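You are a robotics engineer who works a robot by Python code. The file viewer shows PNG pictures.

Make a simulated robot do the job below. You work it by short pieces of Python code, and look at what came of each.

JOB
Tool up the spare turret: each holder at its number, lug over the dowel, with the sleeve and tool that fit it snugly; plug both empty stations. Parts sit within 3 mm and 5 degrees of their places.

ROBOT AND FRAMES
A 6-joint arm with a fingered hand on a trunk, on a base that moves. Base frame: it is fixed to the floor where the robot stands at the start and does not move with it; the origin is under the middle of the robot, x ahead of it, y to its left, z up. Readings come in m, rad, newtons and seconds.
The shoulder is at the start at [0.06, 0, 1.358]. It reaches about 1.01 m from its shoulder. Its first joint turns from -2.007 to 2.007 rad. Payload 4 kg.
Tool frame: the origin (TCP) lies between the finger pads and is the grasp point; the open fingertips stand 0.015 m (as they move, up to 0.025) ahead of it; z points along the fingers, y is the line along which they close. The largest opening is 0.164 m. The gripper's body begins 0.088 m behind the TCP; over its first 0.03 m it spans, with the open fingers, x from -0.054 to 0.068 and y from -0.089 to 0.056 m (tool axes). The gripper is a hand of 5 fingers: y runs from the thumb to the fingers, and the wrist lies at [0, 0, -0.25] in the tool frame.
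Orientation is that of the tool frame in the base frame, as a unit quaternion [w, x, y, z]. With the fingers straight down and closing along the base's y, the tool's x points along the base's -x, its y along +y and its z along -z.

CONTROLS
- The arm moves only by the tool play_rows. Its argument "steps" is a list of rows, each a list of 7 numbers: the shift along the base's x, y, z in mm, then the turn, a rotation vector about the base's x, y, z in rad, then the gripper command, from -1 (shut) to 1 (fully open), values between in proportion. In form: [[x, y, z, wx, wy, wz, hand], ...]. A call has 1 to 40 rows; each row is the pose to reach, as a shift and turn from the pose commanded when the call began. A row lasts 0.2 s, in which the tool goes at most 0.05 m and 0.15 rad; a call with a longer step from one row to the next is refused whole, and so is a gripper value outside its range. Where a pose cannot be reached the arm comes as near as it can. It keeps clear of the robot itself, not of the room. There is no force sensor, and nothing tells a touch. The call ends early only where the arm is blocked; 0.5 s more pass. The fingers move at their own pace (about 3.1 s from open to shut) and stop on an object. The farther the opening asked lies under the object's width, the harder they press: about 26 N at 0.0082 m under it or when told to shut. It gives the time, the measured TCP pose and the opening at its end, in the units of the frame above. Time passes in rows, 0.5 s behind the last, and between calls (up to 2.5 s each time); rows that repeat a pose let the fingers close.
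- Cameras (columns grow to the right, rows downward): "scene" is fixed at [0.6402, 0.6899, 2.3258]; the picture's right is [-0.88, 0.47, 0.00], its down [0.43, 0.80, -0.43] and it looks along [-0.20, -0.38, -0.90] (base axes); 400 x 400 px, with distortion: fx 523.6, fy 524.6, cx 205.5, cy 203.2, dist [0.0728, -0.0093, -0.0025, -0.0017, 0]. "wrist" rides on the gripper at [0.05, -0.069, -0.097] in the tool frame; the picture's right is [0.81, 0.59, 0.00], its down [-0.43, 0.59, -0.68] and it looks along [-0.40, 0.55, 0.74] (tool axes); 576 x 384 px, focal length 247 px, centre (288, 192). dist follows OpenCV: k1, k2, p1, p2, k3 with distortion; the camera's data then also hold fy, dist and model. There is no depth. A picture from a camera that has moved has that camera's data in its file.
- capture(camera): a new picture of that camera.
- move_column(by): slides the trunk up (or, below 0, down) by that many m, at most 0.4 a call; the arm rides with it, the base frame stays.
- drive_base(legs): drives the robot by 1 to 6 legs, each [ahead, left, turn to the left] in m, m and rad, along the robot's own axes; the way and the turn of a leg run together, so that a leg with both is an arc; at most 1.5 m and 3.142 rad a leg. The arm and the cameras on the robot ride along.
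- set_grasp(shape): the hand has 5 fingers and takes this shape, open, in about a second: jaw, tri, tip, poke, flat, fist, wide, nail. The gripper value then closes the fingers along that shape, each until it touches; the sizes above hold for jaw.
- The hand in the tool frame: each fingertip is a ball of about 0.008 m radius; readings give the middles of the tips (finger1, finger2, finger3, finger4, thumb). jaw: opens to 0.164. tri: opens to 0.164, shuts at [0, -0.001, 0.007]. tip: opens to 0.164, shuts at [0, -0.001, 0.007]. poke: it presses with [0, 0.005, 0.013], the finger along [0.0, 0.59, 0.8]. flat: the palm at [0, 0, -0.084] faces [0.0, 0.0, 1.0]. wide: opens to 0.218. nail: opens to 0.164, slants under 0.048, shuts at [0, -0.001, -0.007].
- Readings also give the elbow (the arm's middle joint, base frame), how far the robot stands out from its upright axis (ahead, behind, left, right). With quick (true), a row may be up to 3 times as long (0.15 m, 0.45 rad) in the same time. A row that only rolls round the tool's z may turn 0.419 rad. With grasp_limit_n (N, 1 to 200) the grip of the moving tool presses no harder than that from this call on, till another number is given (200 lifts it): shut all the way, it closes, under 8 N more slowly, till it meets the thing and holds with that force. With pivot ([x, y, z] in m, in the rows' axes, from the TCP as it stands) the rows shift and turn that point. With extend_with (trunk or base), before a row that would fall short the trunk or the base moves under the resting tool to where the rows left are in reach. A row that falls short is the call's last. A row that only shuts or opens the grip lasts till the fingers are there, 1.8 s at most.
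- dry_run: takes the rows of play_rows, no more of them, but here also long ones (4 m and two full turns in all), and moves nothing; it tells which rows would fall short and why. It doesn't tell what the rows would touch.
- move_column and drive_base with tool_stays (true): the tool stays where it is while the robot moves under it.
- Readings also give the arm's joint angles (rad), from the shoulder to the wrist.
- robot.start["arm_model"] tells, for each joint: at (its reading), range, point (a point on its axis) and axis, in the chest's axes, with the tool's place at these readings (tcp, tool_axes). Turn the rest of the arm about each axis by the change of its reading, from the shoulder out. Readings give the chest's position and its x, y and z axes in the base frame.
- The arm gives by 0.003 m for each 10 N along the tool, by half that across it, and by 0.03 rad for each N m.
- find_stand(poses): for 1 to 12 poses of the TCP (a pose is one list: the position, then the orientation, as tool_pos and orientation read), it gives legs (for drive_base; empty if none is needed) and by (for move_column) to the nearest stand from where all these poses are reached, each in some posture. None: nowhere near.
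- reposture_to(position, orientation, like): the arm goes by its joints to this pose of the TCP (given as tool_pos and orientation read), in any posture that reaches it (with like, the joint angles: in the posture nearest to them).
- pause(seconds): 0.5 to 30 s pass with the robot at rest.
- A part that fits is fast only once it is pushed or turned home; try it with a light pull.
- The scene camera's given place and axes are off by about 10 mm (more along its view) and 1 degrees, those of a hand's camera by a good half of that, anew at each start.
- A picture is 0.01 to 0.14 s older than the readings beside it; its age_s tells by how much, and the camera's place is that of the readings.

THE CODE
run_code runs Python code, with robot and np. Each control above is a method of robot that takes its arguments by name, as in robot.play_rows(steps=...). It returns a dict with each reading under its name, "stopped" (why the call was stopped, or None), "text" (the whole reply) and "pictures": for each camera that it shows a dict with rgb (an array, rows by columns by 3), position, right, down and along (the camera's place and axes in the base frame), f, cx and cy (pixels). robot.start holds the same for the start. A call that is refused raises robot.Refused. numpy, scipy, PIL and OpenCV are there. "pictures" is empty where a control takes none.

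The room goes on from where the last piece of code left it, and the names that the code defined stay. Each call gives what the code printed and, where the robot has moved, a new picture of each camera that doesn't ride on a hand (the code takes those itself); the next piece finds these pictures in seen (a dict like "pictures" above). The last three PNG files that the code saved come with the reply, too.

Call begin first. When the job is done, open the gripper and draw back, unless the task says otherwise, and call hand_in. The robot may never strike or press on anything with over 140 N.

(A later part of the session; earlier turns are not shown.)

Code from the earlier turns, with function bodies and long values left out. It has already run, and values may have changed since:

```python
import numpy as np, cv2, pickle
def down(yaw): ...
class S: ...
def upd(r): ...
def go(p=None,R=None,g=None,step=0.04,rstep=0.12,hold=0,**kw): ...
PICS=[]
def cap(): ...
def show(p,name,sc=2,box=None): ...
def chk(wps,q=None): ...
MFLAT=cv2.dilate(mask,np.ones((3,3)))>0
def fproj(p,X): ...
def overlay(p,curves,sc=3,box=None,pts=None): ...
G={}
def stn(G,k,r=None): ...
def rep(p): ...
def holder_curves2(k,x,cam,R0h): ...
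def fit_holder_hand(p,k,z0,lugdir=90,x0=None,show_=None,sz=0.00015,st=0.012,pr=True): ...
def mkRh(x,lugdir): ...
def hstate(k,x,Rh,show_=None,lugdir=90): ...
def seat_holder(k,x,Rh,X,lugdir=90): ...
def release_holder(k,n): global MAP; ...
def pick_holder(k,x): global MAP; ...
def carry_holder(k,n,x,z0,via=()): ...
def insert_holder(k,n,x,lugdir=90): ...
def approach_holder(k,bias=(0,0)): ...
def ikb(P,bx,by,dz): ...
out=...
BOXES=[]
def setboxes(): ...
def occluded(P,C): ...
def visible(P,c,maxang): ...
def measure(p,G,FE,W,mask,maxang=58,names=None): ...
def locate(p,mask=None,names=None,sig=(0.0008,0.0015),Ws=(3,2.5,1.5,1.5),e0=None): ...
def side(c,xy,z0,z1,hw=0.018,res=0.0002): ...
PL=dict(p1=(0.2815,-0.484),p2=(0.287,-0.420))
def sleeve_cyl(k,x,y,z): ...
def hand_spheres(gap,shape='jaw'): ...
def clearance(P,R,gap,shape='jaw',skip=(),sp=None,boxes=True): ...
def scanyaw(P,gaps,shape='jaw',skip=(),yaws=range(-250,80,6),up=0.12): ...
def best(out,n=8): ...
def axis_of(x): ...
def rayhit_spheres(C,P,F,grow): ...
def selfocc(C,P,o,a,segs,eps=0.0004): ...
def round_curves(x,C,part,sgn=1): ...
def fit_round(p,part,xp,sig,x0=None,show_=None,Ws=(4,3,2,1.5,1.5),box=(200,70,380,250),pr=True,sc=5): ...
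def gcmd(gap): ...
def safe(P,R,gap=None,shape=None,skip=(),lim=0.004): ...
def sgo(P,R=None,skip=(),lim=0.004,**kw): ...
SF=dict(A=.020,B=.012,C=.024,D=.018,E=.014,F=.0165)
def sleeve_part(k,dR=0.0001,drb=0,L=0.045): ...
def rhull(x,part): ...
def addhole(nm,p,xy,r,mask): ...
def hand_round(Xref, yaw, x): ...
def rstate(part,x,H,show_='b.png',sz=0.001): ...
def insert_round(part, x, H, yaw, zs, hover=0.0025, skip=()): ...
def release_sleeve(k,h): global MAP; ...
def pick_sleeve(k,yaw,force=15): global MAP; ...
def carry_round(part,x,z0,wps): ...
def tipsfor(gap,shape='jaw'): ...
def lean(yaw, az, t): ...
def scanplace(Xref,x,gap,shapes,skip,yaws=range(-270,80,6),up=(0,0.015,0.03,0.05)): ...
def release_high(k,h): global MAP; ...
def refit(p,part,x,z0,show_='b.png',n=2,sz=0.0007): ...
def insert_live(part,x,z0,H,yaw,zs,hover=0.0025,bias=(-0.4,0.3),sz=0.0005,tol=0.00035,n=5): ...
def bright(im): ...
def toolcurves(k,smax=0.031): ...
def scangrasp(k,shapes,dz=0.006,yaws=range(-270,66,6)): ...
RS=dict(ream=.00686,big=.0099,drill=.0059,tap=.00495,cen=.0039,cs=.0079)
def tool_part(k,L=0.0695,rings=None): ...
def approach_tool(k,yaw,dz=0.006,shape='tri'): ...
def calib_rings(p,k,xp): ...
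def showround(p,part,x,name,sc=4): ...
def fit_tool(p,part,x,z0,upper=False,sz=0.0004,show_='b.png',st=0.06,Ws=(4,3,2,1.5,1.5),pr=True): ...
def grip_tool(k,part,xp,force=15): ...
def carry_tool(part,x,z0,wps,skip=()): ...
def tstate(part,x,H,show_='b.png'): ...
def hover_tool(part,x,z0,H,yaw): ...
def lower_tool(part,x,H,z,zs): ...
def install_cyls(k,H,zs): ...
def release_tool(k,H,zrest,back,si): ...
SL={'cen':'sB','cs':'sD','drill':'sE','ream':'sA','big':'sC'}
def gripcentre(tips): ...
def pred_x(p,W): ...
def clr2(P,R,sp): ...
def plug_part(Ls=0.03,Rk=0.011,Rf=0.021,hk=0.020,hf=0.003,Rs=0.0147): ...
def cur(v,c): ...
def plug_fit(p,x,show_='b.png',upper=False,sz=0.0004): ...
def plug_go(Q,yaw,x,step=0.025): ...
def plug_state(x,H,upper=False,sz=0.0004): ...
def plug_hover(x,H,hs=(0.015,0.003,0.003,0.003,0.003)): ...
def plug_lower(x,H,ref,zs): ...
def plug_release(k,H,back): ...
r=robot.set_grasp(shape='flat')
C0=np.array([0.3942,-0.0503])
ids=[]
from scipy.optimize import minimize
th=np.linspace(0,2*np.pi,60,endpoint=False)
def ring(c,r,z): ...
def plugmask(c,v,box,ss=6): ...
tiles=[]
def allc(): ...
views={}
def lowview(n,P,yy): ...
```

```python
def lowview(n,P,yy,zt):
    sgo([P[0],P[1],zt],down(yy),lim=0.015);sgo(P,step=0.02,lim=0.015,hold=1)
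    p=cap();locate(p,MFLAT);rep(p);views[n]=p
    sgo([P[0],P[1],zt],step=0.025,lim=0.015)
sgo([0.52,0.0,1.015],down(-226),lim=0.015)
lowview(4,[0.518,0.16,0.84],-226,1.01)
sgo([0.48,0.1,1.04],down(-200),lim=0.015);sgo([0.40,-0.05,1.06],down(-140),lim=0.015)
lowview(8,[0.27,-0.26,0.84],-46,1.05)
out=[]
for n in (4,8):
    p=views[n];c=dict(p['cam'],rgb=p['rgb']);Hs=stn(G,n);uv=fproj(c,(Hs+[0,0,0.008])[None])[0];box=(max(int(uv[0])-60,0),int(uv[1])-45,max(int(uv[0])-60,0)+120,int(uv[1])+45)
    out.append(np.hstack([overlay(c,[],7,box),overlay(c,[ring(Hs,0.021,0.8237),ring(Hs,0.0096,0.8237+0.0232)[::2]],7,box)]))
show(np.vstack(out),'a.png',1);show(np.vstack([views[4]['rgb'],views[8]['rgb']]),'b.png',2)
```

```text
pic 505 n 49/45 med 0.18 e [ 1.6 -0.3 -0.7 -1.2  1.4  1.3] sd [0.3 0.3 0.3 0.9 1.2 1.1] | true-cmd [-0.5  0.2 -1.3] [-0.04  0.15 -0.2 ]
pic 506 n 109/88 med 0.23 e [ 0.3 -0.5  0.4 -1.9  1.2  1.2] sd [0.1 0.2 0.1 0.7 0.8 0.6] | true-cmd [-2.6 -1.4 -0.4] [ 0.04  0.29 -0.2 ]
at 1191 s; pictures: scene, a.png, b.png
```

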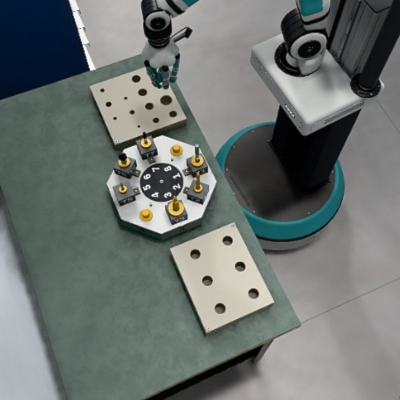

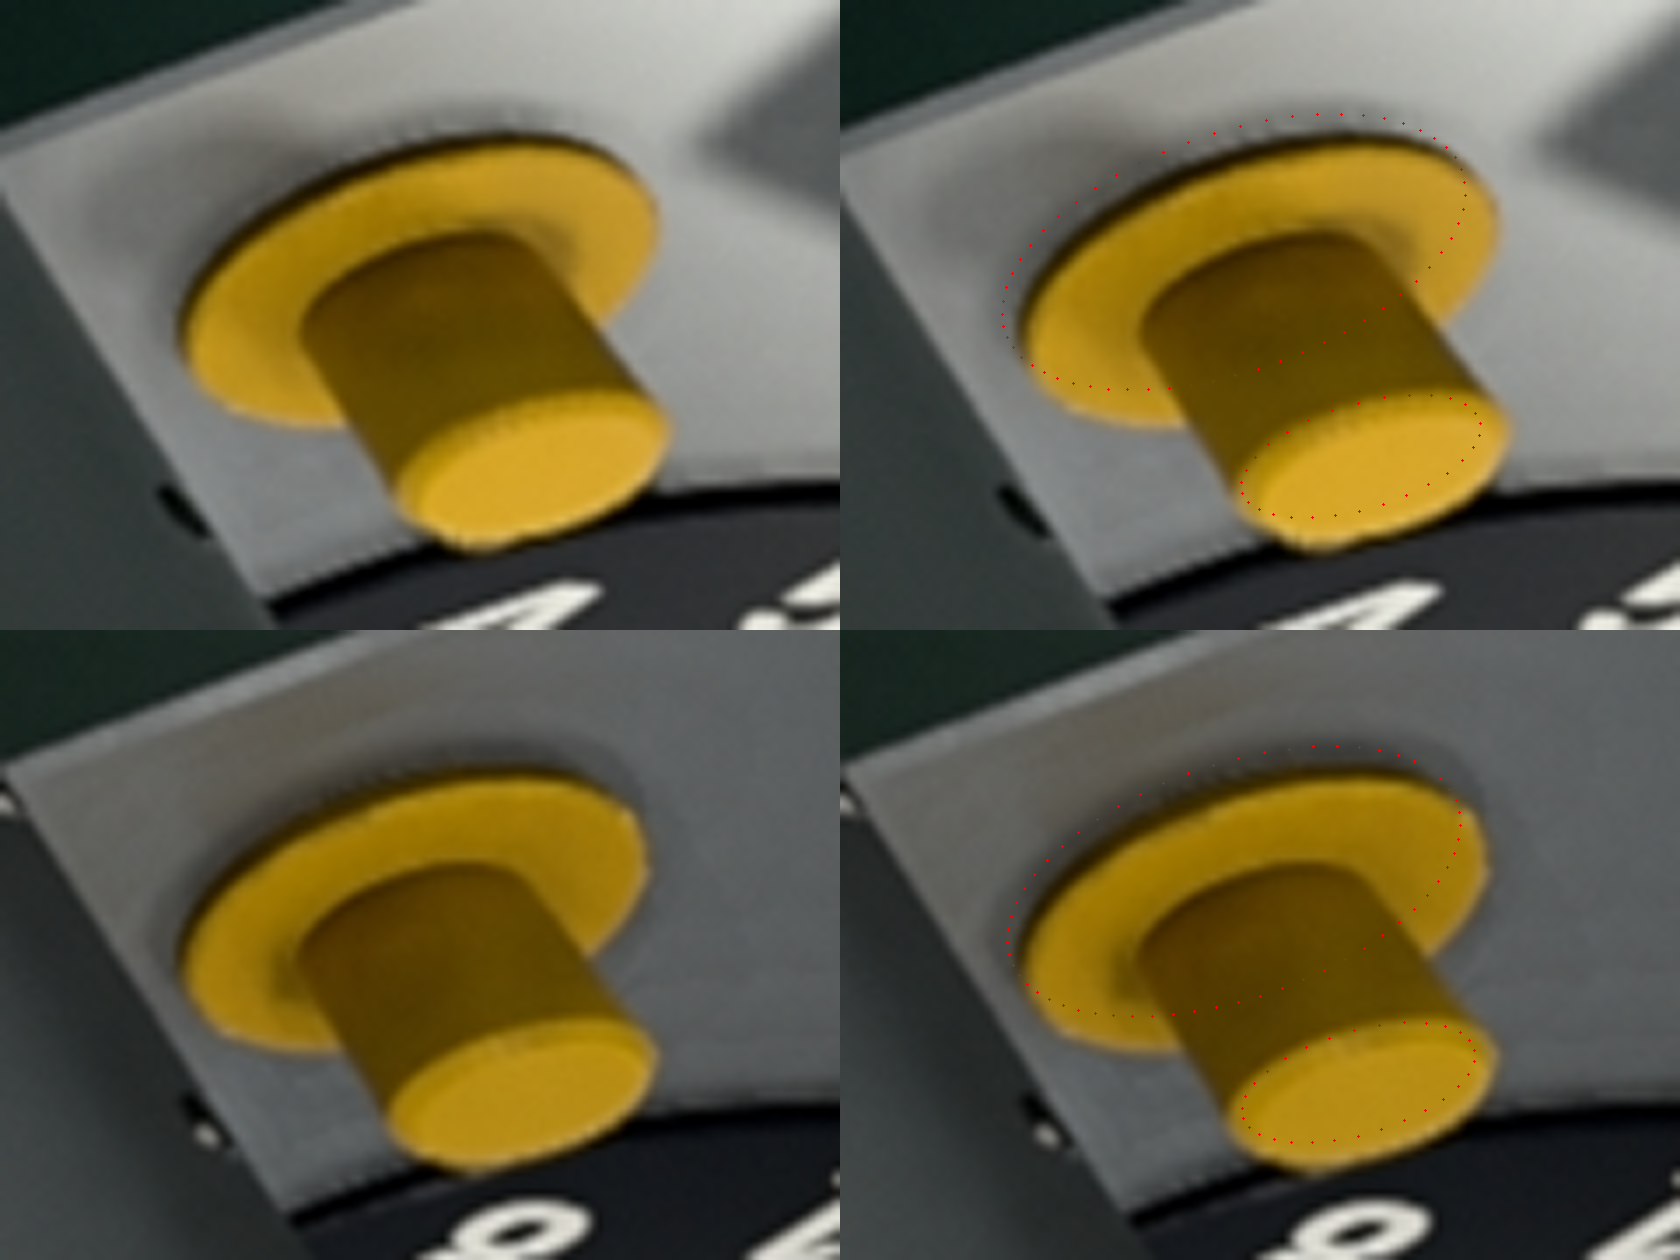

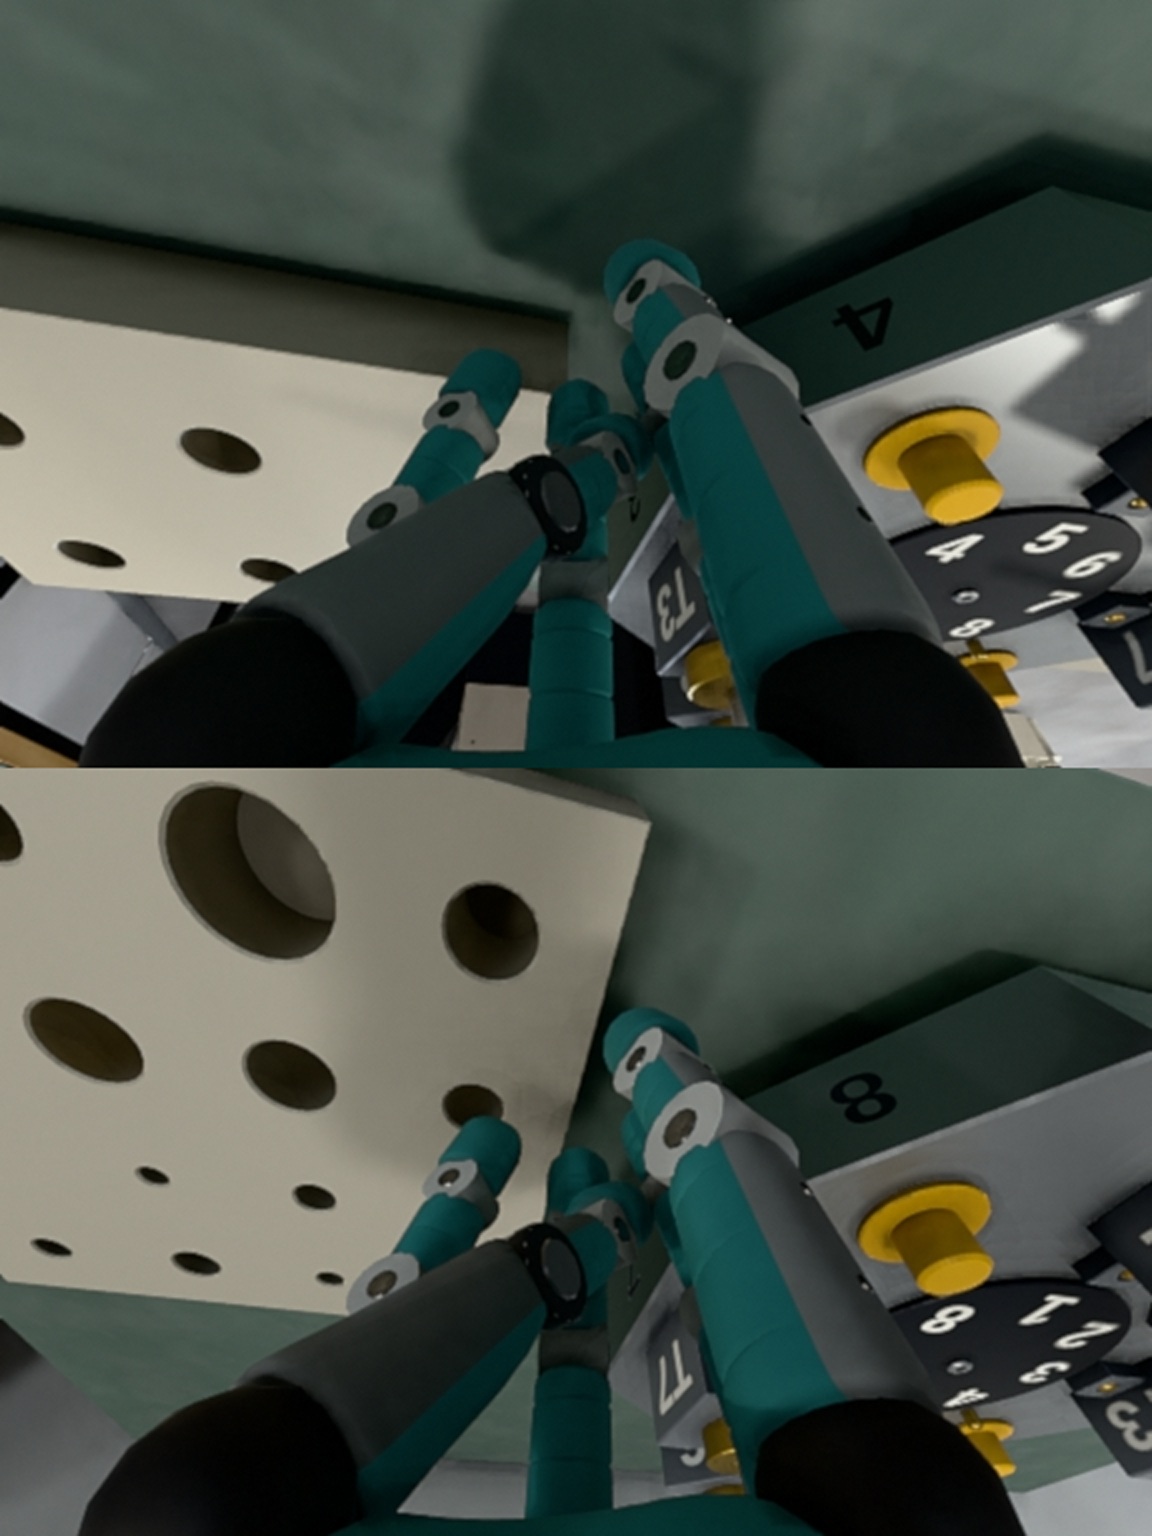

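```python
def sq(b,z,n=14):
    cx,cy,t,hx,hy,za,zb=b
    V=np.array([[1,1],[-1,1],[-1,-1],[1,-1],[1,1]])*hx@np.array([[np.cos(t),np.sin(t)],[-np.sin(t),np.cos(t)]])+[cx,cy]
    return [np.c_[np.linspace(V[j],V[j+1],n),np.full(n,z)] for j in range(4)]
out=[]
for i,b,box in ((495,BOXES[4],(390,50,510,160)),(467,BOXES[5],(90,55,210,165))):
    c=dict(PICS[i]['cam'],rgb=(255*(PICS[i]['rgb']/255.)**0.7).astype(np.uint8))
    out.append(np.hstack([overlay(c,sq(b,zz,25)+sq(b,b[6],25),6,box) for zz in (0.8235,0.8255)]))
show(np.vstack(out),'a.png',1)
c=dict(PICS[375]['cam'],rgb=PICS[375]['rgb']);Wp=np.r_[PL['p1']]
show(overlay(c,[ring(Wp,0.021,0.7904),ring(Wp,0.0096,0.7904+0.0242)[::2]],7,(5,90,125,185)),'b.png',1)
```

```text
at 1191 s; pictures: a.png, b.png
```

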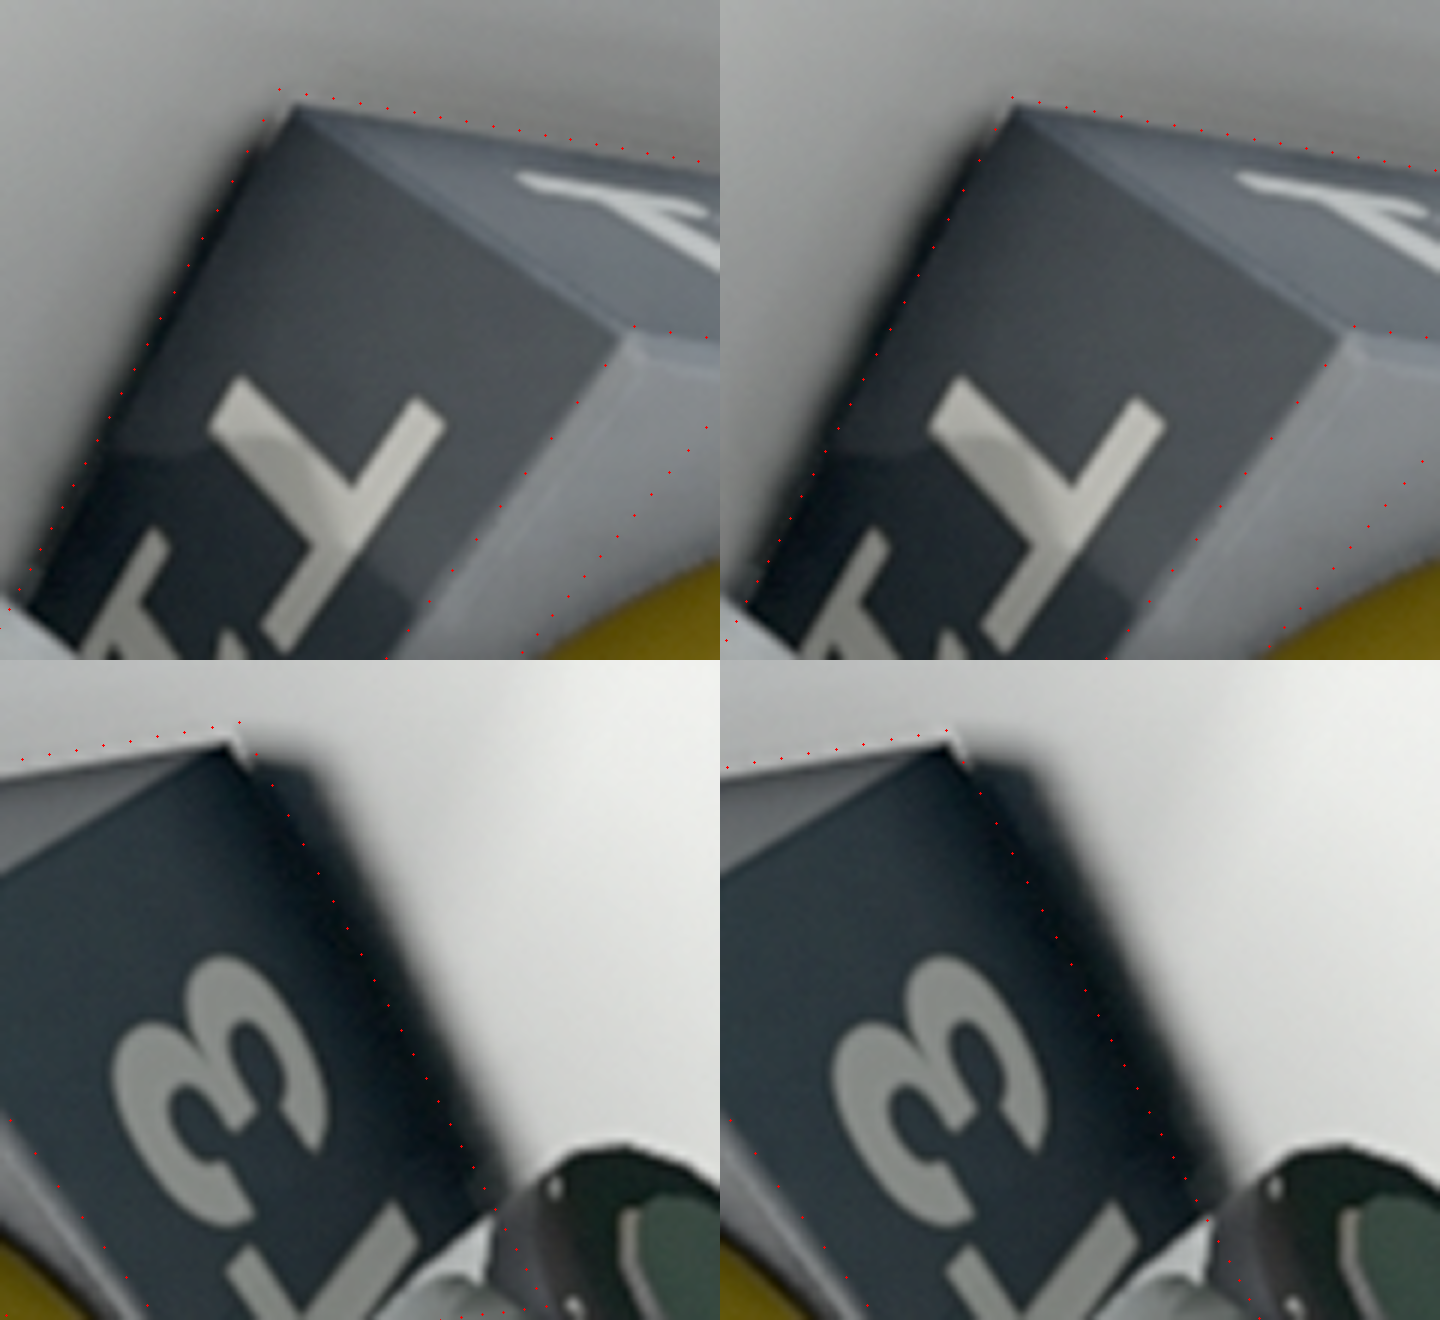

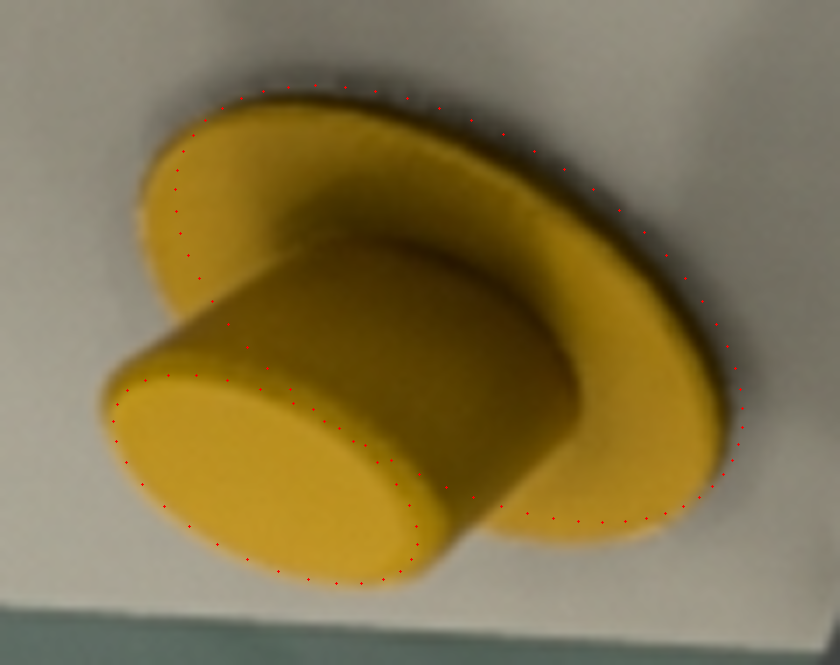

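```python
sgo([0.22,-0.36,1.12],down(-60),lim=0.02)
r=robot.set_grasp(shape='jaw');upd(r);S.g=1;go(g=1,hold=2)
r=robot.pause(seconds=3);upd(r);print(r['text'])
c=robot.capture(camera='scene')['pictures']['scene']
show(c['rgb'][40:350,40:300],'a.png',4)
```

```text
t: 1197.8
tool_pos: [0.2177, -0.3583, 1.1201]
orientation: [-0.001, 0.502, 0.865, 0.0]
finger_gap: 0.1632
shape: jaw
fingertips: [[0.086, -0.0281, 0.0067], [0.0524, 0.0726, 0.0068], [-0.0525, 0.0732, 0.007], [-0.0859, -0.0278, 0.0054], [0.0006, -0.0897, 0.0059]]
joint angles: [0.583, -0.01, 0.0, 2.004, -0.002, 1.15, -1.1]
elbow: [-0.1059, -0.1466, 1.5041]
trunk travel left (down, up): [-0.676, 0.314]
robot x, y, heading: [-0.1911, -0.128, -0.001]
stands out: [0.51, 0.341, 0.321, 0.329]
chest position: [-0.1923, -0.1291, 1.1472]
chest axes: [[1.0, 0.0016, -0.0006], [-0.0016, 1.0, -0.0002], [0.0006, 0.0002, 1.0]]
at 1198 s; pictures: scene, a.png
```

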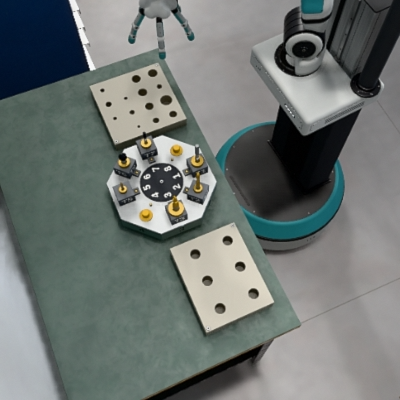

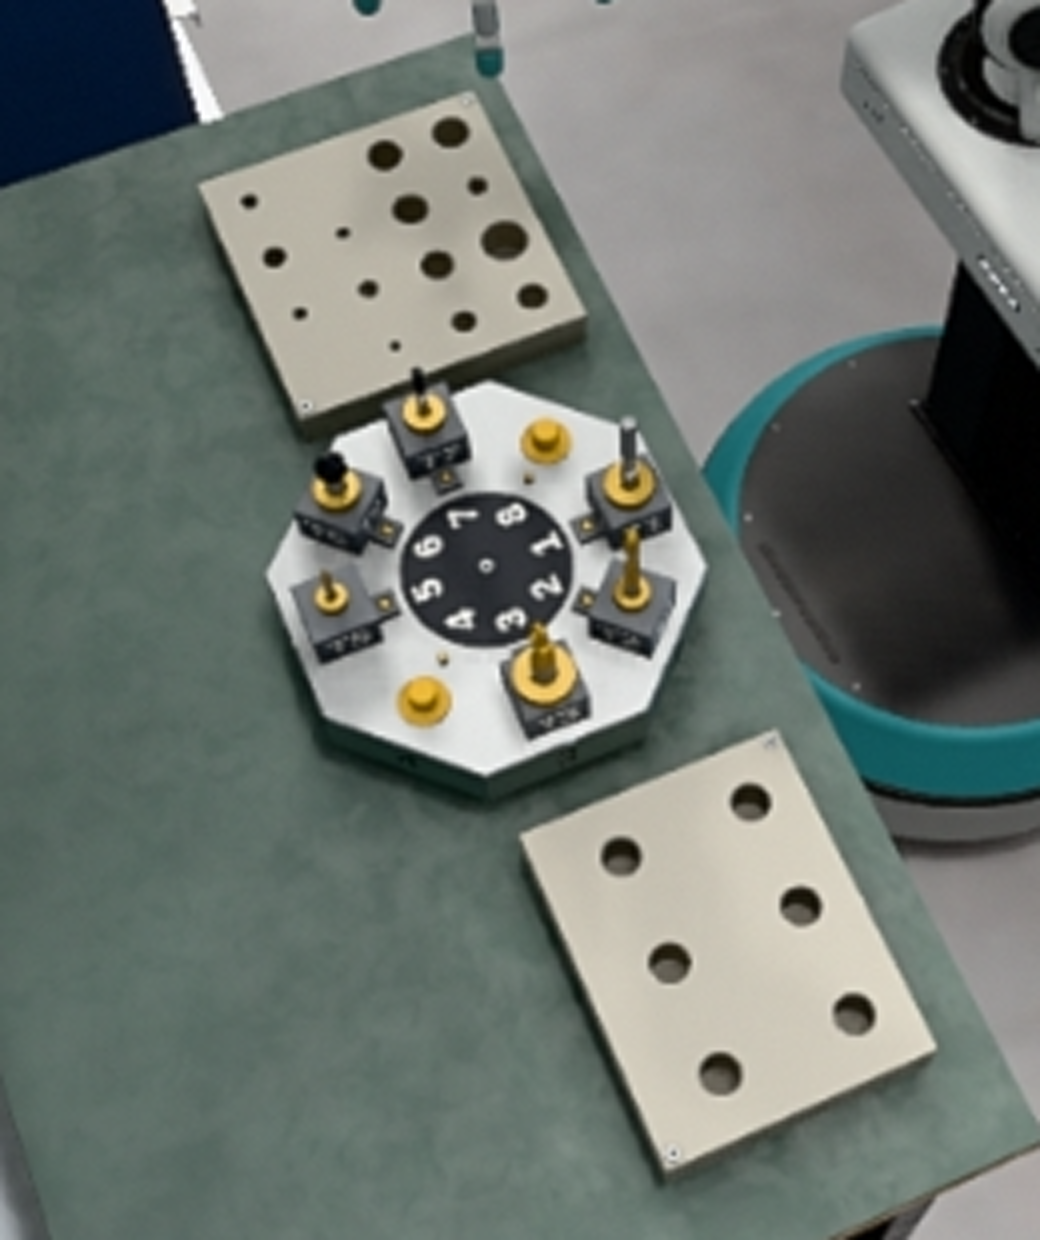

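Request:
hand_in()

```text
Handed in.
```

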